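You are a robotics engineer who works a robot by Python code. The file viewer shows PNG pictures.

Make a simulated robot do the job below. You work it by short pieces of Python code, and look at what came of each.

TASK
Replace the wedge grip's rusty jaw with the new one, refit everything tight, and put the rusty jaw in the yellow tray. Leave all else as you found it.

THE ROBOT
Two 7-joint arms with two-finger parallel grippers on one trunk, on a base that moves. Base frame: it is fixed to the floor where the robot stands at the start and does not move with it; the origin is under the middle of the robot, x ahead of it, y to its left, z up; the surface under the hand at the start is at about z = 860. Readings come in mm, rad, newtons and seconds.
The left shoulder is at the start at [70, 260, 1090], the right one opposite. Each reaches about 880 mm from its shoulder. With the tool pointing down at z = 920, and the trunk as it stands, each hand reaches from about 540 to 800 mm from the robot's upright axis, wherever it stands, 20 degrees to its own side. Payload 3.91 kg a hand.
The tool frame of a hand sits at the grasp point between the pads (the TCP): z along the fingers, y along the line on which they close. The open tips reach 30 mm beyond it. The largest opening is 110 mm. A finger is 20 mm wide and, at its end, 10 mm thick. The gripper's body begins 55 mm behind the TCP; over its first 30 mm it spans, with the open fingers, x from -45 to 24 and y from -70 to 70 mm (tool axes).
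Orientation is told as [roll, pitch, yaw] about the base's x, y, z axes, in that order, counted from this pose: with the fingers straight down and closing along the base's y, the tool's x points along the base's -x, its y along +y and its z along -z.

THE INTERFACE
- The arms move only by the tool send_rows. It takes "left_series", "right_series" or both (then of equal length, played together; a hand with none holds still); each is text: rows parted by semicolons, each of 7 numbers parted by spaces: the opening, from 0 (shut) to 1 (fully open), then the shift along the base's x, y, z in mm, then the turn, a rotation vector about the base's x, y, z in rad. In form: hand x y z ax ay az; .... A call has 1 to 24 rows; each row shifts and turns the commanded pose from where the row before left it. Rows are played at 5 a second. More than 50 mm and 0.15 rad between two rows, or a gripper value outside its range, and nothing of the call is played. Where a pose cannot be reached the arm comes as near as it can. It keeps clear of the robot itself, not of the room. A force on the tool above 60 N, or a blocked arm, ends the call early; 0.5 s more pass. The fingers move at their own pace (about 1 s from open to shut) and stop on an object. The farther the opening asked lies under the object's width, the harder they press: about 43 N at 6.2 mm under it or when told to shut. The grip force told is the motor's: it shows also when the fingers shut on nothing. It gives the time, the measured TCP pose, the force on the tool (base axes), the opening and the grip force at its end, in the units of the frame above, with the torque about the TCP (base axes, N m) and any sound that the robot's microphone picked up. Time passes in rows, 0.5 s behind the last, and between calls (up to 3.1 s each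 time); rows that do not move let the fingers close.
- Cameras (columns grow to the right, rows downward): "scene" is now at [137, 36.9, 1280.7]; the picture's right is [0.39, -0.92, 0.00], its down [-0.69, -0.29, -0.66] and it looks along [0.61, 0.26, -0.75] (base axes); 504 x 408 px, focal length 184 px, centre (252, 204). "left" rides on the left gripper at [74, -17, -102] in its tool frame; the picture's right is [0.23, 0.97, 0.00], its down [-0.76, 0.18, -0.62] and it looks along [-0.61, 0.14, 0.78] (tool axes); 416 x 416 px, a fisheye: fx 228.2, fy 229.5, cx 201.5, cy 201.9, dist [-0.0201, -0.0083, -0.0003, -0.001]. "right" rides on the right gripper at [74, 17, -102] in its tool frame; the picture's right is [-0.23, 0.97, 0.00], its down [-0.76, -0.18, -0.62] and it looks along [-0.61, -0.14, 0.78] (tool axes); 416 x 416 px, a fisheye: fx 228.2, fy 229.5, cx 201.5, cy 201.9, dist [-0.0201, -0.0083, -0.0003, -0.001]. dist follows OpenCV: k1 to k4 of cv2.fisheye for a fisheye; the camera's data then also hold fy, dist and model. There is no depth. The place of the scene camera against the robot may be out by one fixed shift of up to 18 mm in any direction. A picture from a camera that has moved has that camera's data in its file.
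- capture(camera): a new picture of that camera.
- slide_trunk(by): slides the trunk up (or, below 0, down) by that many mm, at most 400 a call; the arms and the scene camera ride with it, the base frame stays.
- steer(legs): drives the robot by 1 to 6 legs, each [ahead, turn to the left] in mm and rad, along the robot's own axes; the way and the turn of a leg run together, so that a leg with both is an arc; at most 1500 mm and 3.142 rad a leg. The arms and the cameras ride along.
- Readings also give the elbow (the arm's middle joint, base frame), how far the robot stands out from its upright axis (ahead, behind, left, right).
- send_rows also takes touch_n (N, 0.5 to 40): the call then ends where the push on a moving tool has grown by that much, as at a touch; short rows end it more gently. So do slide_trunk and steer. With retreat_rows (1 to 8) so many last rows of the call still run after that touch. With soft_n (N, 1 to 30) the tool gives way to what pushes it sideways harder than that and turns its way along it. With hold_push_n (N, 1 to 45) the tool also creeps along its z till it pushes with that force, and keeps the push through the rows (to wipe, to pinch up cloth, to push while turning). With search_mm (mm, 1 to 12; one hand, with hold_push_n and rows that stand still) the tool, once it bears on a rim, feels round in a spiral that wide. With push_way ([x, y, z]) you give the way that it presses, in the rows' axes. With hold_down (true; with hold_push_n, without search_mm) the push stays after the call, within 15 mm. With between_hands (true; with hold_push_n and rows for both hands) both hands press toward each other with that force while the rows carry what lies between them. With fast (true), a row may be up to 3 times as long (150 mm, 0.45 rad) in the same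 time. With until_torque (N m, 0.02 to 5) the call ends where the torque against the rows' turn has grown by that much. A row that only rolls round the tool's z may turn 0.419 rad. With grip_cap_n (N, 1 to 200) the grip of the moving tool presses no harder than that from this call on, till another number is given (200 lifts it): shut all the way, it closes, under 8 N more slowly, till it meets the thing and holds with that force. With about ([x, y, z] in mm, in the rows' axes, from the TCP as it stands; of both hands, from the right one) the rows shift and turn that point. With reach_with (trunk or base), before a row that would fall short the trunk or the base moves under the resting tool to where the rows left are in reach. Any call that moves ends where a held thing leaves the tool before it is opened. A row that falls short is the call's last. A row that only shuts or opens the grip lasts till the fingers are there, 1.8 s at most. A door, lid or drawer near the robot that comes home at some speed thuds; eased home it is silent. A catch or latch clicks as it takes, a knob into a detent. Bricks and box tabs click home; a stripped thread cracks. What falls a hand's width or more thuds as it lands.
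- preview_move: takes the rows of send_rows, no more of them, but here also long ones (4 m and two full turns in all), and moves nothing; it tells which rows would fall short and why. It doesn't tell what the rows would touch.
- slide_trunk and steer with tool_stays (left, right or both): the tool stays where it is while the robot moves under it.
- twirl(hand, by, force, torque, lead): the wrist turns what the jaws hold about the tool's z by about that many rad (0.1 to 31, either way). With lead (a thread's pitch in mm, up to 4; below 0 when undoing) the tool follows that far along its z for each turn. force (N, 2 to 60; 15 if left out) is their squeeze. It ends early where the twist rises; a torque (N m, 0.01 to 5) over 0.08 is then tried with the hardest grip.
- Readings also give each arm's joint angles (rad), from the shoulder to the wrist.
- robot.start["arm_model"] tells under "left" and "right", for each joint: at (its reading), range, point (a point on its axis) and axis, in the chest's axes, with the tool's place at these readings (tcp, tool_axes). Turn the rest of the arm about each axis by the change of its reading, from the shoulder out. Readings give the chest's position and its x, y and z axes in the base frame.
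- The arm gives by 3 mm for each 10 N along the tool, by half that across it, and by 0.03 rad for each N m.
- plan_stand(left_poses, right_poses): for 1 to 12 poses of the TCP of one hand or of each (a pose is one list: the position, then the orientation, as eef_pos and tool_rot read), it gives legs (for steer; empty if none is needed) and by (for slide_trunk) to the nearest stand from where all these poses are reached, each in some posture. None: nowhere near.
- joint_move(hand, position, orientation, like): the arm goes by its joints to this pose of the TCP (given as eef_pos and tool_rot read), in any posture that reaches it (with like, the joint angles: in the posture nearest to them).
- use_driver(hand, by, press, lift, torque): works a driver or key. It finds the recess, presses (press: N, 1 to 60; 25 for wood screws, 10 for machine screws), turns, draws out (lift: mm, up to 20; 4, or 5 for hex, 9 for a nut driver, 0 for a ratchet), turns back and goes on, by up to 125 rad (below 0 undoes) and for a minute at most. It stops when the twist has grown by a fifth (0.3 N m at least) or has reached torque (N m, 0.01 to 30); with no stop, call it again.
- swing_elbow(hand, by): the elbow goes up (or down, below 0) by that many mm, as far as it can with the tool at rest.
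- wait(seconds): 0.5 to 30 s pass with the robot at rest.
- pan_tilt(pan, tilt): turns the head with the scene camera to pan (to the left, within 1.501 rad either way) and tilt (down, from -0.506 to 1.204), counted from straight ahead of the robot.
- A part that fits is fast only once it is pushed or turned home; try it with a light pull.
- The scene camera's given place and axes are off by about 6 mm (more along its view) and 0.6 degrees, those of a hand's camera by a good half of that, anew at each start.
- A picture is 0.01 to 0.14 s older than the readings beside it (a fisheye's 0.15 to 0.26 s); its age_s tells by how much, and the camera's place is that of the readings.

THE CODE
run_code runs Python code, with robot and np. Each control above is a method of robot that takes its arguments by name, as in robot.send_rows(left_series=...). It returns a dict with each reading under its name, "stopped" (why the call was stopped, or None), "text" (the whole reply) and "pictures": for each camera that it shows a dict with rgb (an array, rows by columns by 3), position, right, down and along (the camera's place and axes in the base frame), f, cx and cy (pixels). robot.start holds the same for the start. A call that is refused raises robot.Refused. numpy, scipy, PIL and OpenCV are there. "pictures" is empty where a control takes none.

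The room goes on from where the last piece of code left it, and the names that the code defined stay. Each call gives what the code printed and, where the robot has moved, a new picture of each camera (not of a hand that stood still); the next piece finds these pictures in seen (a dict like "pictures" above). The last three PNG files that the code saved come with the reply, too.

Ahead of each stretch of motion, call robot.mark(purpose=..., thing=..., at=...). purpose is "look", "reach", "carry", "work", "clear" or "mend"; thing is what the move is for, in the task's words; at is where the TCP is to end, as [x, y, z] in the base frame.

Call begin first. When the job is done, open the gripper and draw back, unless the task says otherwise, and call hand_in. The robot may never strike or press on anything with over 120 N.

Request:
begin()

```text
The code runs in /workdir/runs/start0.
t: 0.0
left_eef_pos: [457.0, 436.7, 1139.3]
left_tool_rot: [0.0, -0.002, 0.0]
left_wrist_force: [-0.2, 0.2, -0.8]
left_wrist_torque: [0.01, -0.04, 0.0]
left_finger_gap: 110.1
left_grip_force: 0.1
left_joint angles: [-0.333, 2.559, 0.426, 1.635, -1.354, 0.897, 2.135]
left_elbow: [204.0, 457.4, 1384.9]
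right_eef_pos: [455.7, -34.7, 1064.3]
right_tool_rot: [0.0, 0.0, 0.0]
right_wrist_force: [0.3, -0.2, -0.1]
right_wrist_torque: [0.0, 0.0, 0.01]
right_finger_gap: 110.2
right_grip_force: 0.0
right_joint angles: [2.419, 0.068, -1.972, 1.745, -1.075, 0.775, -3.011]
right_elbow: [329.8, -255.7, 1367.5]
trunk travel left (down, up): [-600.0, 340.0]
robot x, y, heading: [2.4, 2.4, -0.006]
stands out: [511.0, 284.0, 539.0, 330.0]
chest position: [0.5, 1.4, 1090.3]
chest axes: [[1.0, 0.0, -0.0002], [0.0, 1.0, -0.0002], [0.0002, 0.0002, 1.0]]
head pan, tilt: [0.401, 0.845]
at 0 s; pictures: scene, right, left
```

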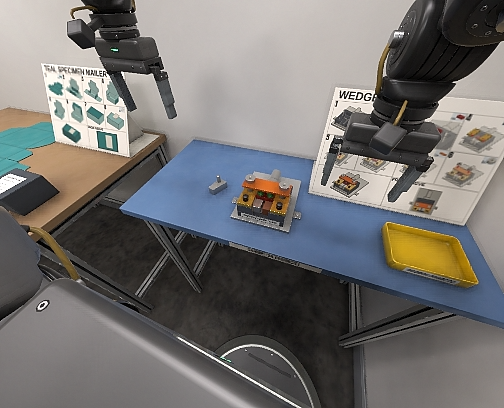

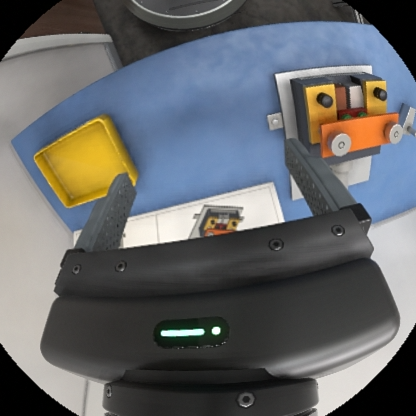

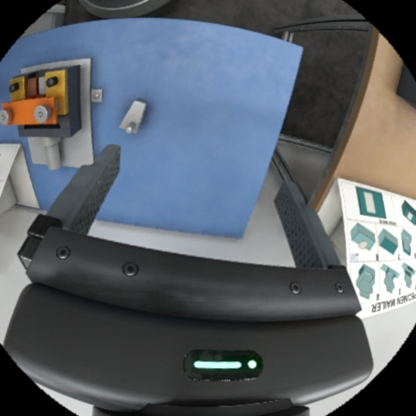

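```python
from PIL import Image
import cv2, json
print(robot.start.keys())
P=robot.start['pictures']
for k,v in P.items():
    print(k,{a:(b if a!='rgb' else b.shape) for a,b in v.items()})
def up(rgb,box,s,name):
    im=Image.fromarray(rgb).crop(box); im=im.resize((int(im.width*s),int(im.height*s)),Image.LANCZOS); im.save(name)
up(P['scene']['rgb'],(190,150,330,260),7,'a.png')
up(P['scene']['rgb'],(300,80,504,240),5,'b.png')
up(P['right']['rgb'],(256,50,416,210),6,'c.png')
print(robot.start['arm_model'])
```

```text
dict_keys(['stopped', 'text', 't', 'left_eef_pos', 'left_tool_rot', 'left_wrist_force', 'left_wrist_torque', 'left_finger_gap', 'left_grip_force', 'left_joint angles', 'left_elbow', 'right_eef_pos', 'right_tool_rot', 'right_wrist_force', 'right_wrist_torque', 'right_finger_gap', 'right_grip_force', 'right_joint angles', 'right_elbow', 'trunk travel left (down, up)', 'robot x, y, heading', 'stands out', 'chest position', 'chest axes', 'head pan, tilt', 'pictures', 'arm_model'])
scene {'position': array([ 137. ,   36.9, 1280.7]), 'right': array([ 3.900e-01, -9.208e-01,  1.000e-04]), 'down': array([-0.689 , -0.2919, -0.6634]), 'along': array([ 0.6109,  0.2586, -0.7483]), 'f': 184.1, 'cx': 252.0, 'cy': 204.0, 'age_s': 0.054, 'rgb': (408, 504, 3)}
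right {'position': array([ 382.5,  -16.2, 1165.2]), 'right': array([ 2.281e-01,  9.737e-01, -6.000e-04]), 'down': array([ 0.7617, -0.1782,  0.6229]), 'along': array([ 0.6064, -0.1425, -0.7823]), 'f': 228.2, 'cx': 201.5, 'cy': 201.9, 'fy': 229.5, 'dist': array([-0.0201, -0.0083, -0.0003, -0.001 ]), 'model': 'fisheye', 'age_s': 0.247, 'rgb': (416, 416, 3)}
left {'position': array([ 383.6,  420.8, 1241.3]), 'right': array([-2.260e-01,  9.741e-01,  2.000e-04]), 'down': array([0.7623, 0.1767, 0.6226]), 'along': array([ 0.6065,  0.1409, -0.7825]), 'f': 228.2, 'cx': 201.5, 'cy': 201.9, 'fy': 229.5, 'dist': array([-0.0201, -0.0083, -0.0003, -0.001 ]), 'model': 'fisheye', 'age_s': 0.252, 'rgb': (416, 416, 3)}
{'left': {'at': [-0.33371, 2.55795, 0.42603, 1.63572, -1.35403, 0.89692, 2.13524], 'range': [[-1.15192, 2.96706], [-0.40143, 2.56563], [-2.56563, 2.56563], [0.03491, 2.51327], [-1.46608, 1.46608], [-2.00713, 2.00713], [-3.00197, 3.00197]], 'point': [[69.8, 187.6, 0.1], [69.8, 260.0, 0.1], [100.8, 322.5, 89.6], [202.2, 457.7, 296.0], [424.9, 385.9, 289.1], [457.3, 437.2, 240.7], [457.3, 437.2, 185.7]], 'axis': [[0.0, -1.0, -0.0002], [0.9449, 0.0001, -0.3274], [-0.2732, -0.5509, -0.7886], [0.2262, 0.76, -0.6093], [-0.3333, -0.5274, -0.7815], [-0.8452, 0.5344, -0.0001], [-0.0001, -0.0001, 1.0]], 'slides': [False, False, False, False, False, False, False], 'tcp': [457.4, 437.2, 50.7], 'tool_axes': [[-1.0, -0.0006, -0.0001], [-0.0006, 1.0, 0.0001], [0.0001, 0.0001, -1.0]]}, 'right': {'at': [2.41955, 0.06754, -1.97275, 1.7462, -1.0753, 0.7758, -3.00999], 'range': [[-1.15192, 2.96706], [-0.40143, 2.56563], [-2.56563, 2.56563], [0.03491, 2.51327], [-1.46608, 1.46608], [-2.00713, 2.00713], [-3.00197, 3.00197]], 'point': [[69.8, -188.0, 0.1], [69.8, -260.3, 0.0], [144.7, -268.0, 85.1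], [329.7, -257.4, 276.8], [401.4, -42.0, 219.9], [455.2, -34.8, 164.5], [455.3, -34.8, 109.5]], 'axis': [[0.0, -1.0, -0.0002], [0.7506, 0.0001, -0.6608], [0.6593, -0.0676, 0.7489], [-0.6733, 0.3902, 0.628], [0.7075, 0.0936, 0.7004], [-0.1314, 0.9913, 0.0002], [0.0003, 0.0002, -1.0]], 'slides': [False, False, False, False, False, False, False], 'tcp': [455.3, -34.8, -25.5], 'tool_axes': [[-1.0, -0.0001, -0.0003], [-0.0001, 1.0, 0.0002], [0.0003, 0.0002, -1.0]]}}
at 0 s; pictures: a.png, b.png, c.png
```

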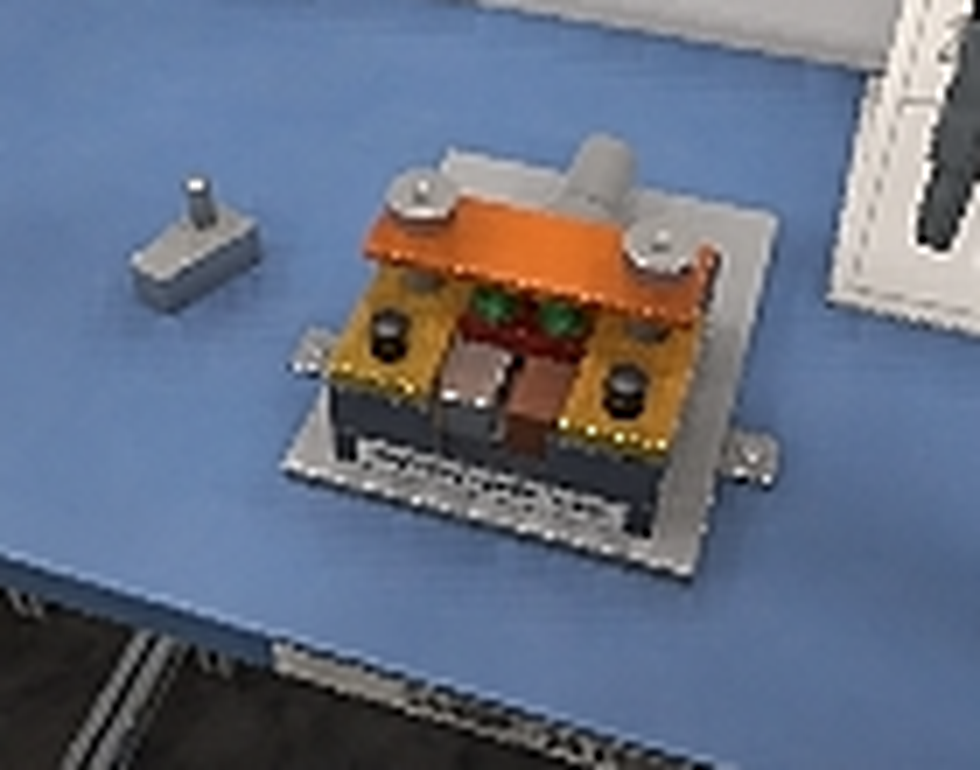

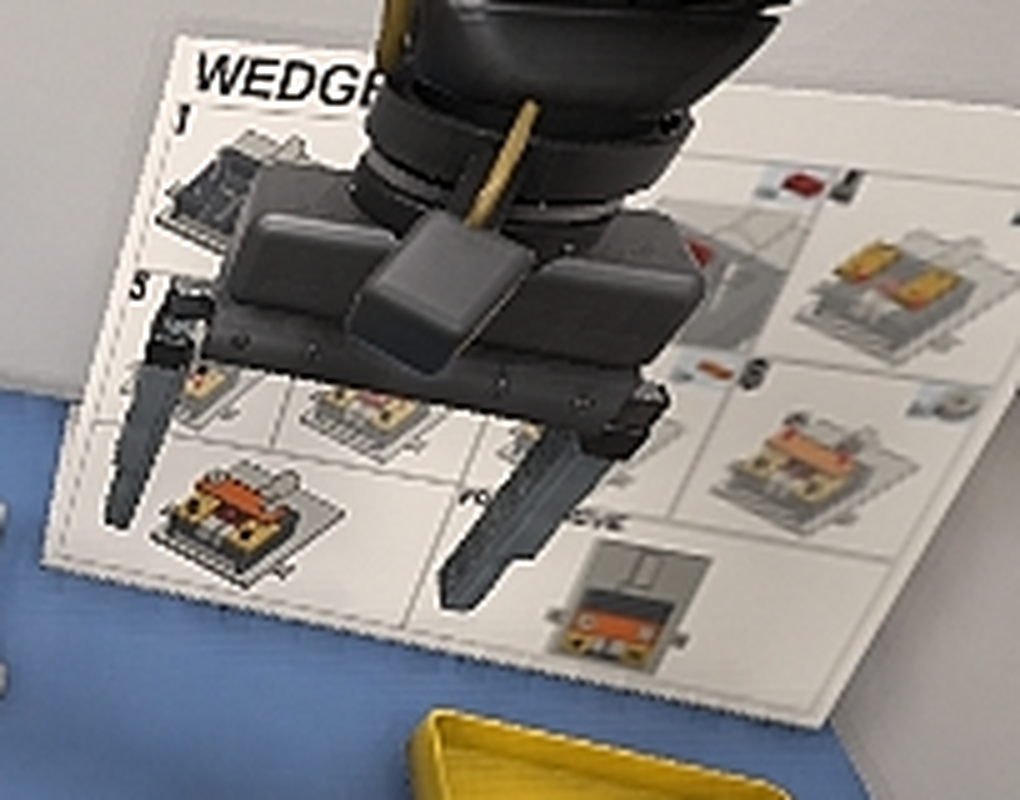

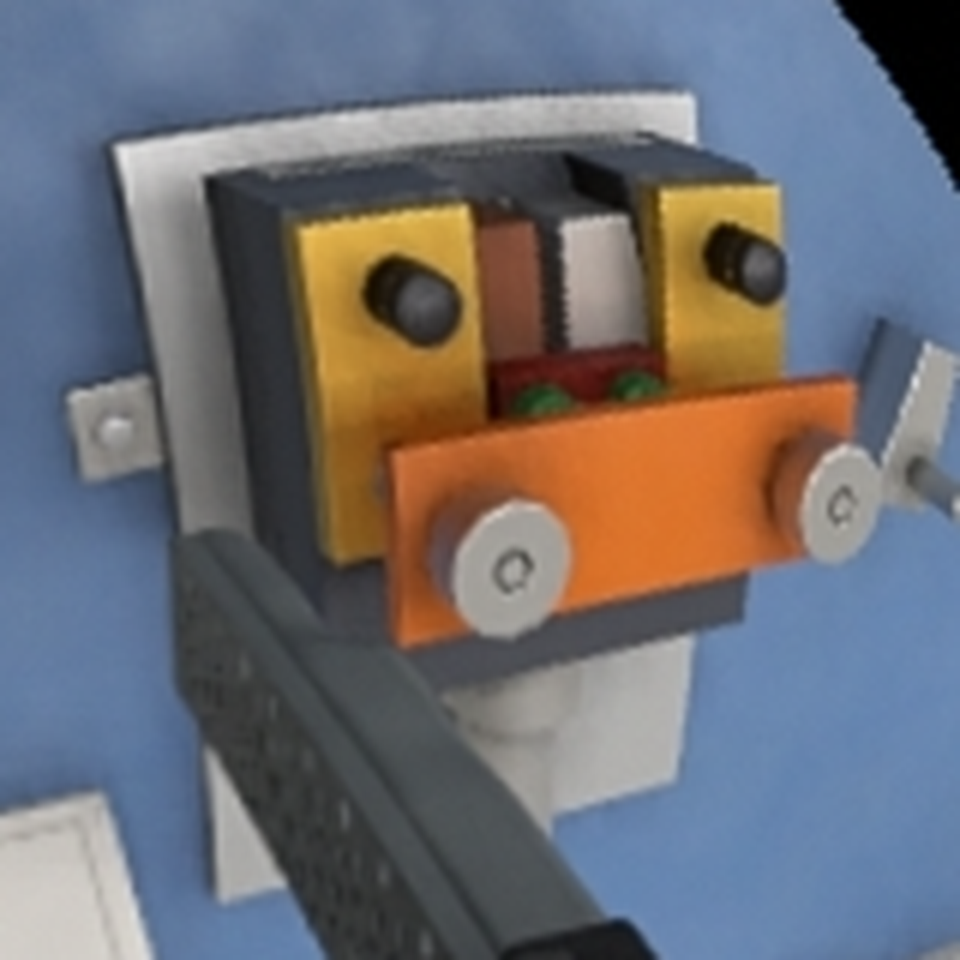

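```python
up(P['left']['rgb'],(0,40,170,190),6,'a.png')
up(P['right']['rgb'],(60,150,320,280),4,'b.png')
r=robot.capture(camera='scene')
print(r.keys(), r['pictures']['scene']['rgb'].shape)
up(r['pictures']['scene']['rgb'],(0,0,504,408),2.5,'c.png')
```

```text
dict_keys(['stopped', 'text', 'taken', 'pictures']) (408, 504, 3)
at 0 s; pictures: a.png, b.png, c.png
```

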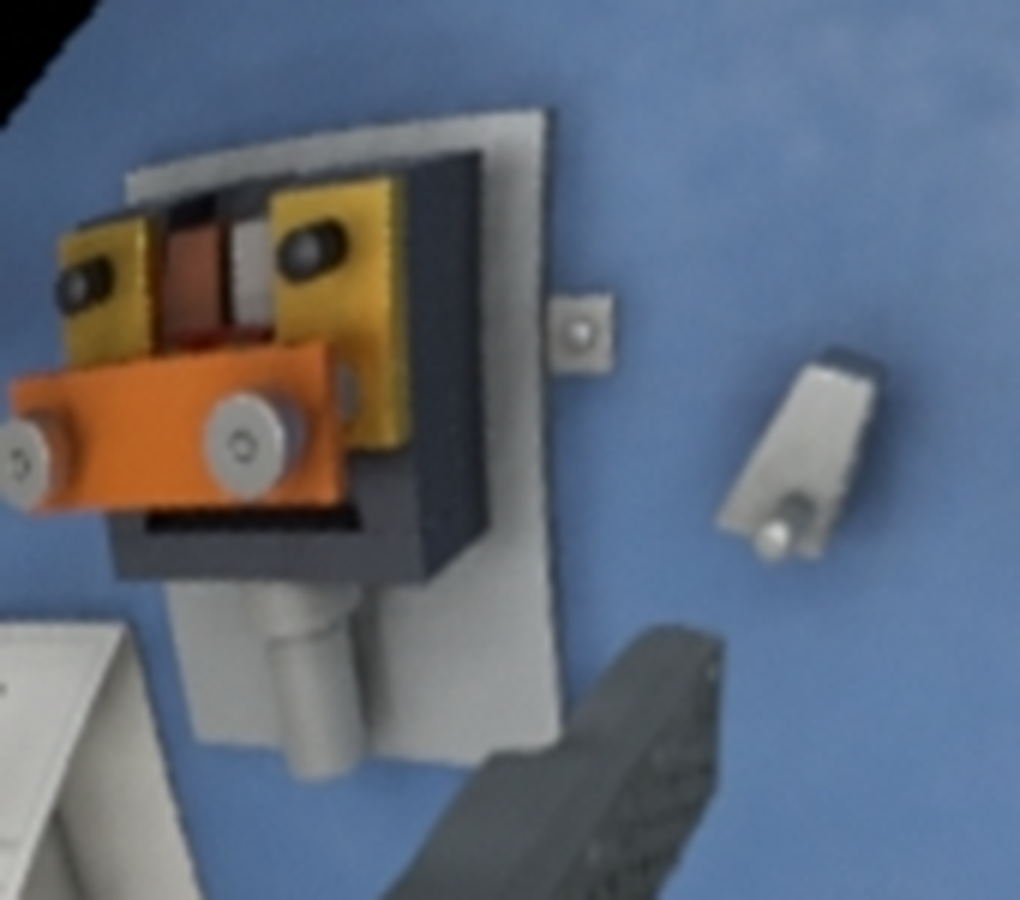

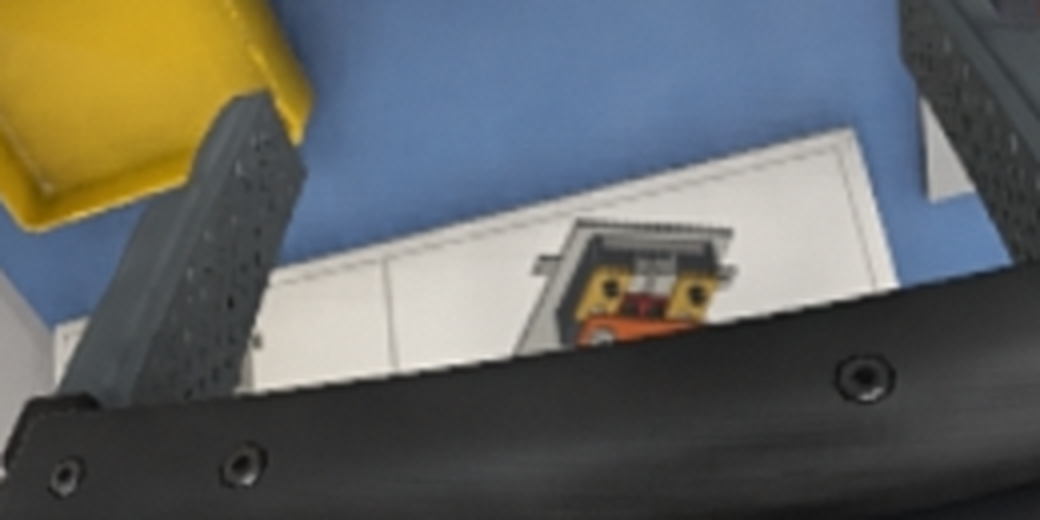

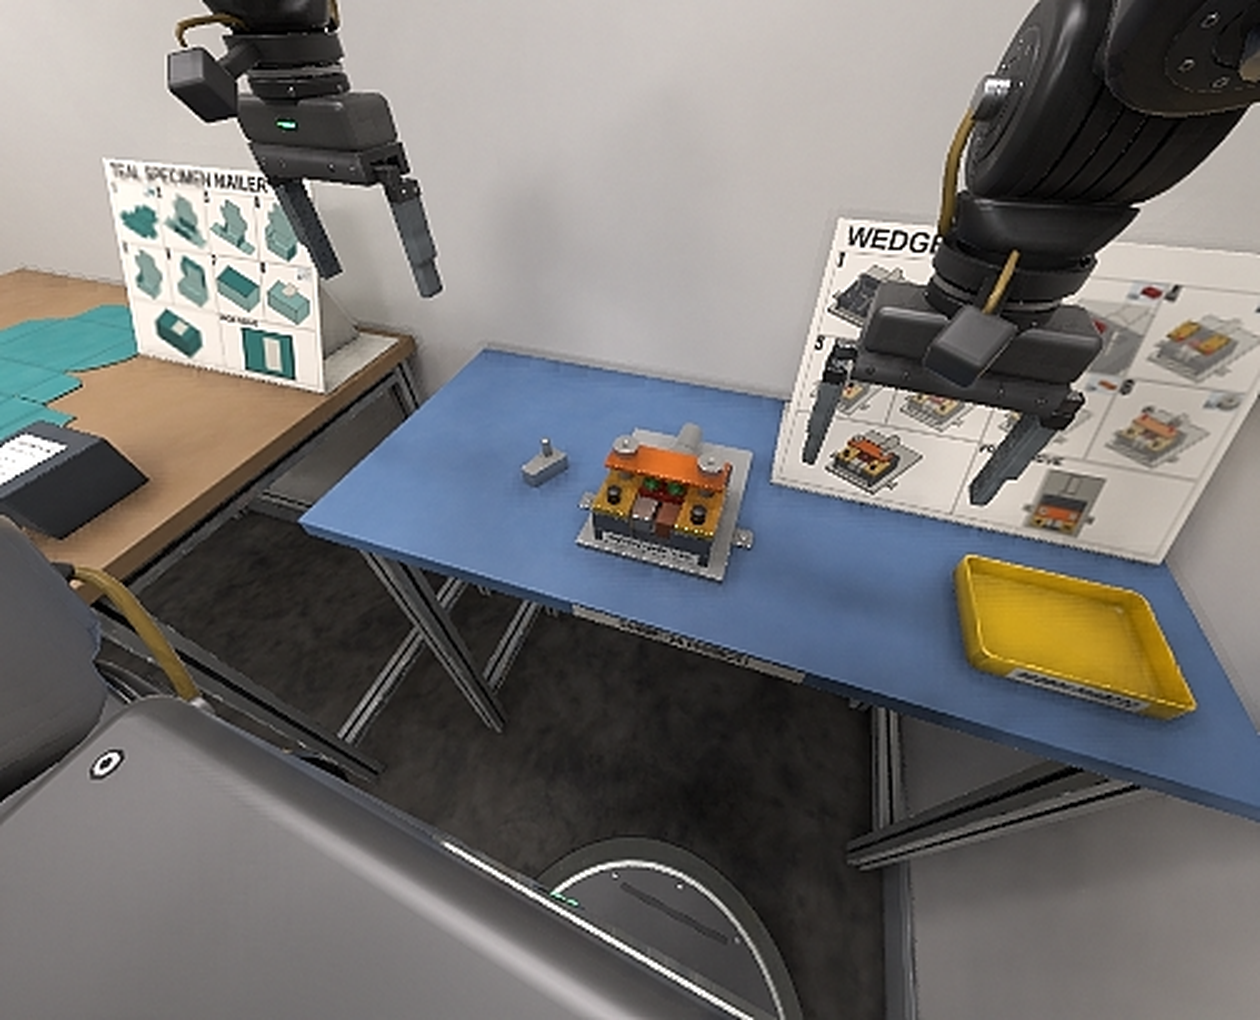

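```python
from scipy.spatial.transform import Rotation as Rot
from scipy.optimize import least_squares
np.set_printoptions(precision=2,suppress=True)
def ray(c,u,v):
    if c.get('model')=='fisheye':
        x=(u-c['cx'])/c['f']; y=(v-c['cy'])/c['fy']; td=np.hypot(x,y); k=c['dist']; t=td
        for _ in range(20):
            t=td/(1+k[0]*t**2+k[1]*t**4+k[2]*t**6+k[3]*t**8)
        s=np.sin(t)/max(td,1e-9); d=np.array([x*s,y*s,np.cos(t)])
    else:
        d=np.array([(u-c['cx'])/c['f'],(v-c['cy'])/c['f'],1.])
    w=d[0]*np.array(c['right'])+d[1]*np.array(c['down'])+d[2]*np.array(c['along'])
    return np.array(c['position'],float),w/np.linalg.norm(w)
def proj(c,p):
    p=np.atleast_2d(np.array(p,float))-c['position']
    x=p@c['right'];y=p@c['down'];z=p@c['along']
    if c.get('model')=='fisheye':
        r=np.hypot(x,y);t=np.arctan2(r,z);k=c['dist']
        td=t*(1+k[0]*t**2+k[1]*t**4+k[2]*t**6+k[3]*t**8); s=td/np.maximum(r,1e-9)
        return np.stack([c['cx']+c['f']*x*s,c['cy']+c['fy']*y*s],-1).squeeze()
    return np.stack([c['cx']+c['f']*x/z,c['cy']+c['f']*y/z],-1).squeeze()
def onz(c,u,v,z):
    o,d=ray(c,u,v); return o+d*(z-o[2])/d[2]
def tri(obs):
    A=np.zeros((3,3));b=np.zeros(3);R=[]
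    for c,u,v in obs:
        o,d=ray(c,u,v);M=np.eye(3)-np.outer(d,d);A+=M;b+=M@o;R.append((o,M))
    p=np.linalg.solve(A,b)
    return p,np.array([np.linalg.norm(M@(p-o)) for o,M in R])
S0,R0,L0=P['scene'],P['right'],P['left']
def px(box,s,x,y): return (box[0]+x/s-0.5,box[1]+y/s-0.5)
bs=(190,150);br=(256,50);bl=(0,40)
pts={'nutR':[(S0,*px(bs,7,660,243)),(R0,*px(br,6,513,570)),(L0,*px(bl,6,17,463))],
'nutL':[(S0,*px(bs,7,421,190)),(R0,*px(br,6,843,505)),(L0,*px(bl,6,242,443))],
'blkR':[(S0,*px(bs,7,626,379)),(R0,*px(br,6,428,310)),(L0,*px(bl,6,76,288))],
'blkL':[(S0,*px(bs,7,389,323)),(R0,*px(br,6,760,268)),(L0,*px(bl,6,303,254))],
'plateFR':[(S0,*px(bs,7,693,570)),(R0,*px(br,6,113,145)),(L0,*px(bl,6,126,175))],
'plateFL':[(S0,*px(bs,7,282,463)),(R0,*px(br,6,695,95)),(L0,*px(bl,6,546,110))],
'plateBR':[(S0,*px(bs,7,778,216)),(R0,*px(br,6,220,903)),(L0,*px(bl,6,197,742))],
'plateBL':[(S0,*px(bs,7,449,150)),(R0,*px(br,6,680,780)),(L0,*px(bl,6,562,770))],
'newpin':[(S0,*px(bs,7,197,184)),(L0,*px(bl,6,772,541))],
'boardBL':[(S0,308.5,193),(R0,272.5,182)],
'boardBR':[(S0,464.5,224.5),(R0,73.5,231)],
}
for k,o in pts.items(): print(k,*tri(o))
for n,uv in dict(tFL=(120.5,208),tBL=(194,140),tray1=(385,223),tray2=(456,238),tray3=(478,284),tray4=(388,262)).items(): print(n,onz(S0,*uv,860))
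```

```text
nutR [496.21 106.06 962.18] [7.8  6.8  3.02]
nutL [490.03 198.56 961.27] [6.77 5.92 2.73]
blkR [455.09 103.68 929.8 ] [8.4  7.46 2.2 ]
blkL [448.43 195.38 928.73] [7.67 6.77 2.76]
plateFR [430.6   62.39 861.71] [9.13 8.11 2.2 ]
plateFL [418.2  233.51 859.57] [8.73 7.6  2.24]
plateBR [652.03  79.56 859.9 ] [9.66 8.26 3.8 ]
plateBL [637.05 249.49 861.23] [9.85 7.7  4.16]
newpin [535.5  329.17 882.67] [1.86 1.86]
boardBL [582.23  39.89 880.61] [9.3 9.3]
boardBR [ 662.95 -406.84  833.59] [8.21 8.21]
tFL [312.03 538.78 860.  ]
tBL [728.22 565.24 860.  ]
tray1 [ 560.2  -188.08  860.  ]
tray2 [ 579.49 -357.19  860.  ]
tray3 [ 457.77 -368.44  860.  ]
tray4 [ 436.71 -188.82  860.  ]
at 0 s; pictures: none, as the robot has not moved
```

```python
G={}
for k,o in pts.items():
    if len(o)==3:
        G[k],e=tri(o[1:]); print(k,G[k],e)
def shifted(c,x):
    R=Rot.from_rotvec(x[3:6]).as_matrix(); d=dict(c); d['position']=c['position']+x[:3]
    for a in('right','down','along'): d[a]=R@c[a]
    return d
def res(x):
    c=shifted(S0,x); return np.concatenate([proj(c,G[k])-np.array(pts[k][0][1:]) for k in G]+[x[:3]/20,x[3:]/0.02])
f=least_squares(res,np.zeros(6)); print(f.x*np.array([1,1,1,57,57,57]),f.fun)
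SX=f.x; S1=shifted(S0,SX)
for k in ['boardBL','boardBR','newpin']:
    o=pts[k]; print(k,*tri([(S1,*o[0][1:]),o[1]]))
for n,uv in dict(tFL=(120.5,208),tBL=(194,140),tray1=(385,223),tray2=(456,238),tray3=(478,284),tray4=(388,262)).items(): print(n,onz(S1,*uv,858))
```

```text
nutR [496.18 111.88 965.89] [1.27 1.27]
nutL [489.79 203.4  964.92] [1.01 1.01]
blkR [455.16 110.05 933.73] [0.24 0.24]
blkL [448.34 200.81 932.87] [1.03 1.03]
plateFR [430.71  69.33 866.95] [0.82 0.82]
plateFL [418.44 238.52 865.42] [0.24 0.24]
plateBR [649.33  86.19 866.24] [2.15 2.15]
plateBL [635.02 254.13 867.83] [1.7 1.7]
[ 2.95  9.76 -0.7   0.7  -0.41  0.05] [ 0.3  -0.28  0.52  0.3  -0.25 -0.03 -0.02  0.24 -0.42  0.13 -0.1  -0.01
 -0.14 -0.19  0.02 -0.3   0.15  0.49 -0.04  0.62 -0.36  0.04]
boardBL [599.81  49.62 865.29] [1.74 1.74]
boardBR [ 631.25 -361.41  867.33] [3.56 3.56]
newpin [527.42 334.06 901.71] [1.78 1.78]
tFL [321.31 564.6  858.  ]
tBL [751.18 596.34 858.  ]
tray1 [ 567.93 -173.6   858.  ]
tray2 [ 585.38 -341.53  858.  ]
tray3 [ 463.01 -351.91  858.  ]
tray4 [ 443.34 -173.98  858.  ]
at 0 s; pictures: none, as the robot has not moved
```

```python
BL=np.array([600,50,863.]);BR=np.array([631,-361,863.]); e=(BR-BL)/np.linalg.norm(BR-BL)
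o,d=ray(S1,335.5,87); t=((BL-o)@e)/(d@e); TL=o+t*d; print(TL)
R0m=np.diag([-1.,1,-1])
def Rm(rpy): return Rot.from_euler('xyz',rpy).as_matrix()@R0m
def rpy_of(R): return Rot.from_matrix(R@R0m.T).as_euler('xyz')
ST=dict(robot.start)
def upd(r):
    for k,v in r.items():
        if k not in('pictures',): ST[k]=v
    return r
def pose(h): return np.array(ST[h+'_eef_pos'],float),Rm(ST[h+'_tool_rot'])
def mkrows(h,wps,g0=None,step=45,astep=0.14,start=None):
    # wps: list of (pos,R or None,grip or None[,step])
    p,R=start if start is not None else pose(h); g=g0 if g0 is not None else GR[h]; rows=[]
    for w in wps:
        q=np.array(w[0],float) if w[0] is not None else p; Q=w[1] if w[1] is not None else R; gg=w[2] if w[2] is not None else g
        st=w[3] if len(w)>3 else step
        rv=Rot.from_matrix(Q@R.T).as_rotvec()
        n=max(1,int(np.ceil(max(np.linalg.norm(q-p)/st,np.linalg.norm(rv)/astep))))
        for i in range(n): rows.append([g+(gg-g)*(i+1)/n,*((q-p)/n),*(rv/n)])
        p,R,g=q,Q,gg
    return rows
def txt(rows): return '; '.join('%.4f %.3f %.3f %.3f %.5f %.5f %.5f'%tuple(r) for r in rows)
GR={'left':1.0,'right':1.0}
def show(r,h):
    print(h,'t',r.get('t'),'stop',r.get('stopped'),'pos',r[h+'_eef_pos'],'rot',r[h+'_tool_rot'],'F',r[h+'_wrist_force'],'T',r[h+'_wrist_torque'],'gap',r[h+'_finger_gap'],'gf',r[h+'_grip_force'], {k:v for k,v in r.items() if 'sound' in k or 'mean' in k})
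def send(h,rows,**kw):
    r=upd(robot.send_rows(**{h+'_series':txt(rows)},**kw)); GR[h]=rows[-1][0]; show(r,h); return r
def go(h,wps,step=45,astep=0.14,**kw): return send(h,mkrows(h,wps,step=step,astep=astep),**kw)
CAMT={'right':(np.array([74,17,-102.]),np.array([-0.23,0.97,0]),np.array([-0.76,-0.18,-0.62]),np.array([-0.61,-0.14,0.78]))}
for h,c in (('right',R0),('left',L0)):
    p,R=pose(h); CAMT[h]=(R.T@(c['position']-p),R.T@c['right'],R.T@c['down'],R.T@c['along']); print(CAMT[h])
def camat(h,p,R):
    c=dict(R0); a=CAMT[h]; c['position']=np.array(p)+R@a[0]; c['right']=R@a[1]; c['down']=R@a[2]; c['along']=R@a[3]; return c
u=TL-BL; nrm=np.cross(e,u); nrm/=np.linalg.norm(nrm); print(np.linalg.norm(u),nrm)
def bp(a,b): return BL+(BR-BL)*a+u*b
for pos,rpy in [([540,-150,1040],[0,-0.95,0.15]),([545,-150,1020],[0,-1.0,0.15]),([560,-150,1030],[0,-1.05,0.1])]:
    c=camat('right',pos,Rm(rpy)); print(c['position'],(np.array(pos)+Rm(rpy)[:,2]*30-BL)@nrm)
    print(proj(c,[bp(a,b) for b in (0.9,0.3,0) for a in (0,0.5,1)]).round().tolist())
    print(robot.preview_move(right_series=txt(mkrows('right',[(pos,Rm(rpy),1)])))['text'])
```

```text
[ 769.6    62.79 1117.17]
(array([  73.2,   18.5, -100.9]), array([-0.23,  0.97,  0.  ]), array([-0.76, -0.18, -0.62]), array([-0.61, -0.14,  0.78]))
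(array([  73.2 ,  -15.9 , -102.15]), array([ 0.23,  0.97, -0.  ]), array([-0.76,  0.18, -0.62]), array([-0.6 ,  0.14,  0.78]))
305.8211531763 [-0.83 -0.06  0.56]
[ 413.98 -150.34 1039.15] 130.73264369114582
[[328.0, 202.0], [209.0, 226.0], [95.0, 244.0], [337.0, 92.0], [181.0, 109.0], [44.0, 153.0], [332.0, 26.0], [164.0, 35.0], [22.0, 97.0]]
every row is in reach
[ 419.18 -150.31 1012.92] 115.45913148089856
[[329.0, 207.0], [210.0, 232.0], [96.0, 250.0], [343.0, 98.0], [182.0, 118.0], [41.0, 163.0], [341.0, 30.0], [163.0, 39.0], [15.0, 105.0]]
every row is in reach
[ 434.83 -143.97 1016.71] 108.60331268159284
[[340.0, 194.0], [215.0, 219.0], [98.0, 238.0], [355.0, 80.0], [183.0, 98.0], [39.0, 150.0], [349.0, 9.0], [160.0, 17.0], [11.0, 94.0]]
every row is in reach
at 0 s; pictures: scene
```

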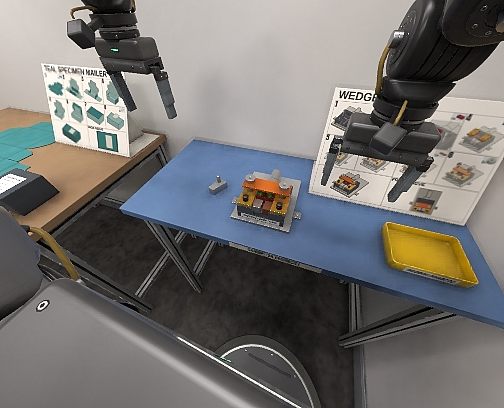

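```python
for pos,rpy in [([620,-150,1050],[0,-0.95,0.12]),([630,-150,1040],[0,-1.0,0.12]),([635,-150,1050],[0,-1.05,0.1]),([635,-140,1045],[0.1,-1.0,0.0]),([635,-140,1045],[-0.1,-1.0,0.1])]:
    c=camat('right',pos,Rm(rpy)); print(c['position'],[(np.array(pos)+Rm(rpy)[:,2]*30+s*Rm(rpy)[:,1]*65-BL)@nrm for s in(-1,1)])
    print(proj(c,[bp(a,b) for b in (0.88,0.3,0) for a in (0,0.5,1)]).round().tolist())
    print(robot.preview_move(right_series=txt(mkrows('right',[(pos,Rm(rpy),1)])))['text'])
```

```text
[ 494.03 -146.56 1049.15] [np.float64(67.54368958567143), np.float64(72.37337267391902)]
[[361.0, 193.0], [213.0, 223.0], [73.0, 245.0], [372.0, 57.0], [175.0, 67.0], [12.0, 136.0], [357.0, -16.0], [152.0, -21.0], [-9.0, 72.0]]
right hand would fall short: row 6, 7 (row 6: joint 3, 7 at its end (1 is at the shoulder); short by 18.0 mm and 0.087 rad; another posture of the arm reaches the last pose; with reach_with the robot looks for a place from which the rows are in reach)
[ 504.23 -146.53 1032.92] [np.float64(53.68656070039355), np.float64(58.51624378864114)]
[[365.0, 195.0], [214.0, 227.0], [71.0, 248.0], [382.0, 58.0], [173.0, 66.0], [3.0, 142.0], [368.0, -19.0], [148.0, -30.0], [-21.0, 76.0]]
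right hand would fall short: row 7, 8 (row 7: joint 3, 7 at its end (1 is at the shoulder); short by 19.0 mm and 0.087 rad; another posture of the arm reaches the last pose; with reach_with the robot looks for a place from which the rows are in reach)
[ 509.83 -143.97 1036.71] [np.float64(56.23544819274901), np.float64(58.90562699704752)]
[[368.0, 182.0], [214.0, 213.0], [70.0, 237.0], [385.0, 43.0], [169.0, 48.0], [-0.0, 132.0], [368.0, -32.0], [142.0, -45.0], [-25.0, 68.0]]
right hand would fall short: row 7, 8 (row 7: joint 3, 7 at its end (1 is at the shoulder); short by 9.0 mm and 0.035 rad; another posture of the arm reaches the last pose; with reach_with the robot looks for a place from which the rows are in reach)
[ 509.42 -131.67 1038.65] [np.float64(51.68166703712699), np.float64(56.546494505827894)]
[[367.0, 184.0], [211.0, 224.0], [72.0, 252.0], [372.0, 38.0], [153.0, 63.0], [-1.0, 151.0], [349.0, -39.0], [121.0, -28.0], [-28.0, 90.0]]
right hand would fall short: row 8 (row 8: joint 3, 7 at its end (1 is at the shoulder); short by 18.0 mm and 0.07 rad; another posture of the arm reaches the last pose; with reach_with the robot looks for a place from which the rows are in reach)
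[ 510.29 -123.89 1036.65] [np.float64(59.345228085286), np.float64(49.028820408519564)]
[[376.0, 201.0], [214.0, 222.0], [76.0, 234.0], [396.0, 53.0], [170.0, 58.0], [13.0, 129.0], [377.0, -28.0], [143.0, -36.0], [-10.0, 68.0]]
every row is in reach
at 0 s; pictures: scene
```

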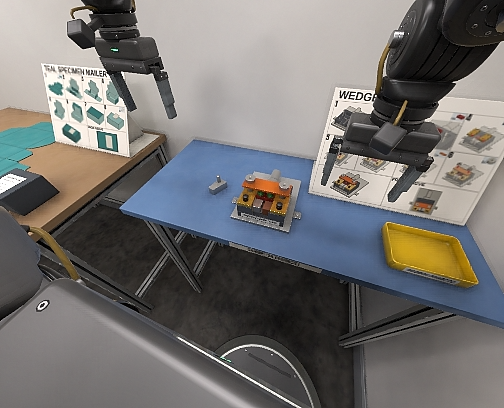

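```python
pos,rpy=[632,-140,1055],[-0.1,-1.05,0.12]
rows=mkrows('right',[(pos,Rm(rpy),1)])
t=robot.preview_move(right_series=txt(rows))['text']; print(t)
if 'every row' in t:
    robot.mark(purpose='look',thing='instruction board of the wedge grip',at=pos)
    r=send('right',rows)
    c=robot.capture(camera='right')['pictures']['right']; CB=c
    def rect(c,a0,a1,b0,b1,s,name):
        W=int((a1-a0)*412*s);H=int((b1-b0)*306*s)
        A,B=np.meshgrid(np.linspace(a0,a1,W),np.linspace(b1,b0,H))
        X=BL+A[...,None]*(BR-BL)+B[...,None]*u
        uv=proj(c,X.reshape(-1,3)).reshape(H,W,2).astype(np.float32)
        Image.fromarray(cv2.remap(c['rgb'],uv[...,0],uv[...,1],cv2.INTER_LANCZOS4)).save(name)
    rect(c,-0.02,1.02,0.2,1.02,3.5,'a.png')
```

```text
every row is in reach
right t 2.2 stop None pos [631.4, -139.8, 1056.2] rot [-0.1, -1.053, 0.12] F [0.2, -0.2, 0.2] T [0.02, 0.01, -0.03] gap 110.2 gf 0.1 {}
at 2 s; pictures: scene, right, a.png
```

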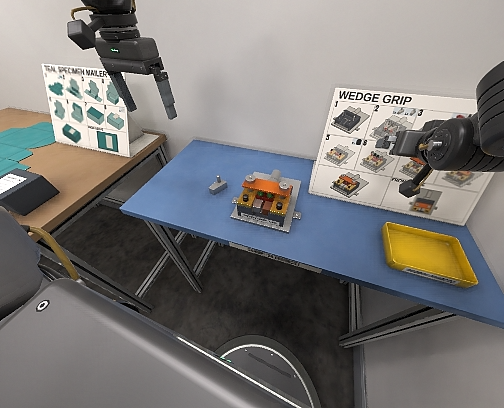

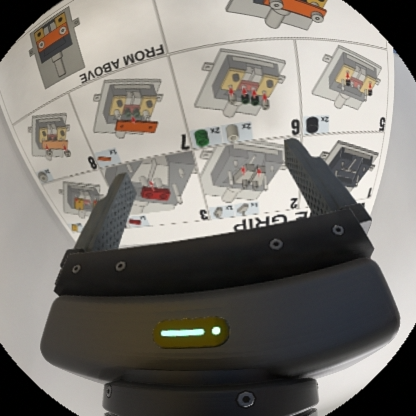

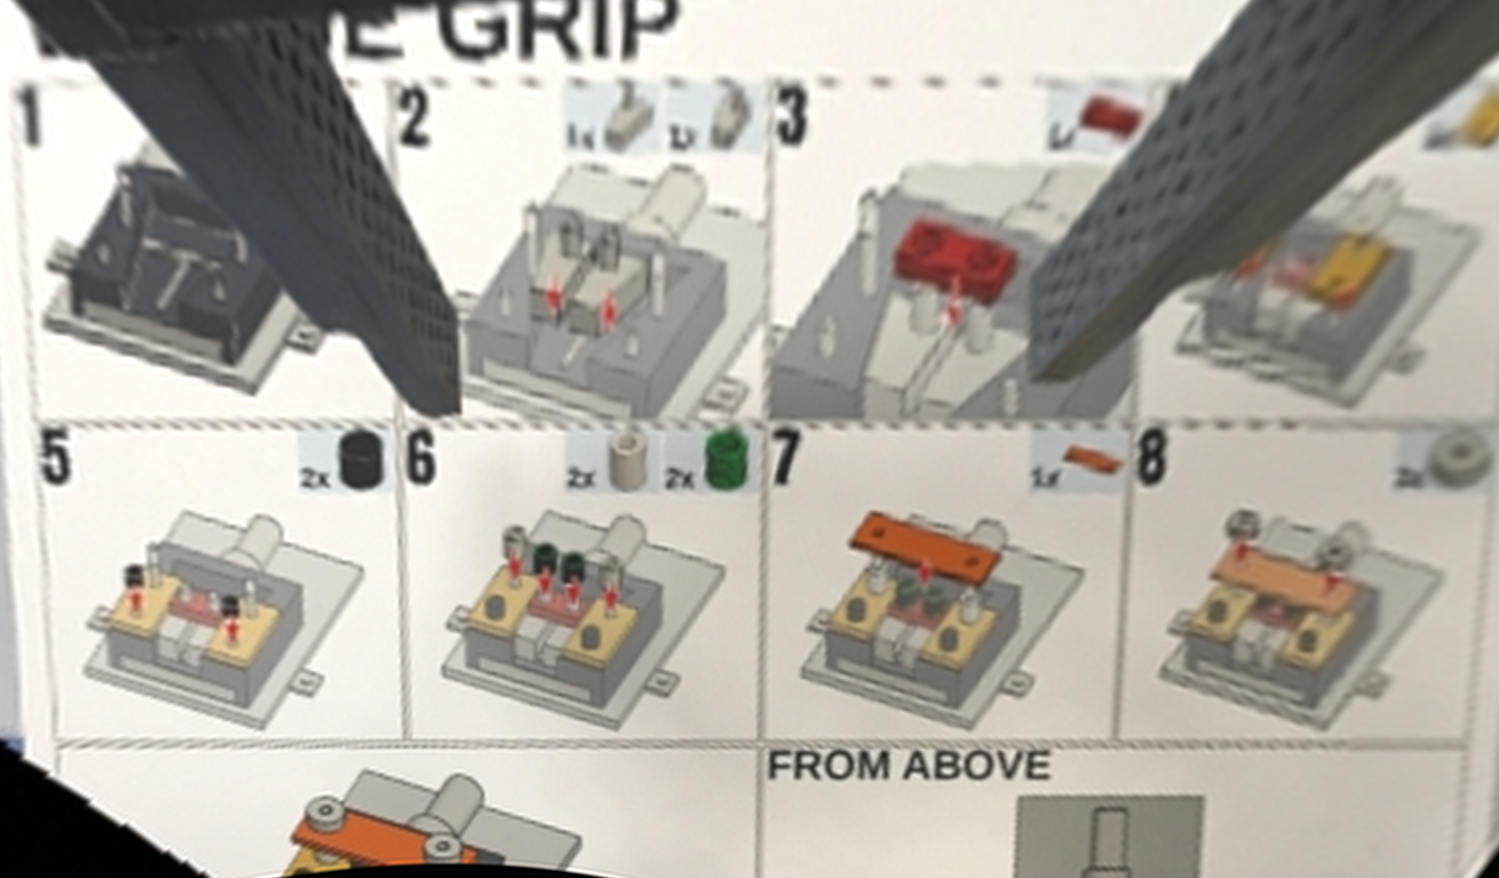

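```python
ims=[robot.capture(camera='right')['pictures']['right']['rgb'].astype(float) for _ in range(6)]
CB=dict(CB); CB['rgb']=np.mean(ims,0).round().astype(np.uint8)
rect(CB,0.24,0.78,0.62,0.96,7,'a.png')
rect(CB,0.0,0.52,0.31,0.65,7,'b.png')
rect(CB,0.5,1.02,0.31,0.65,7,'c.png')
```

```text
at 2 s; pictures: a.png, b.png, c.png
```

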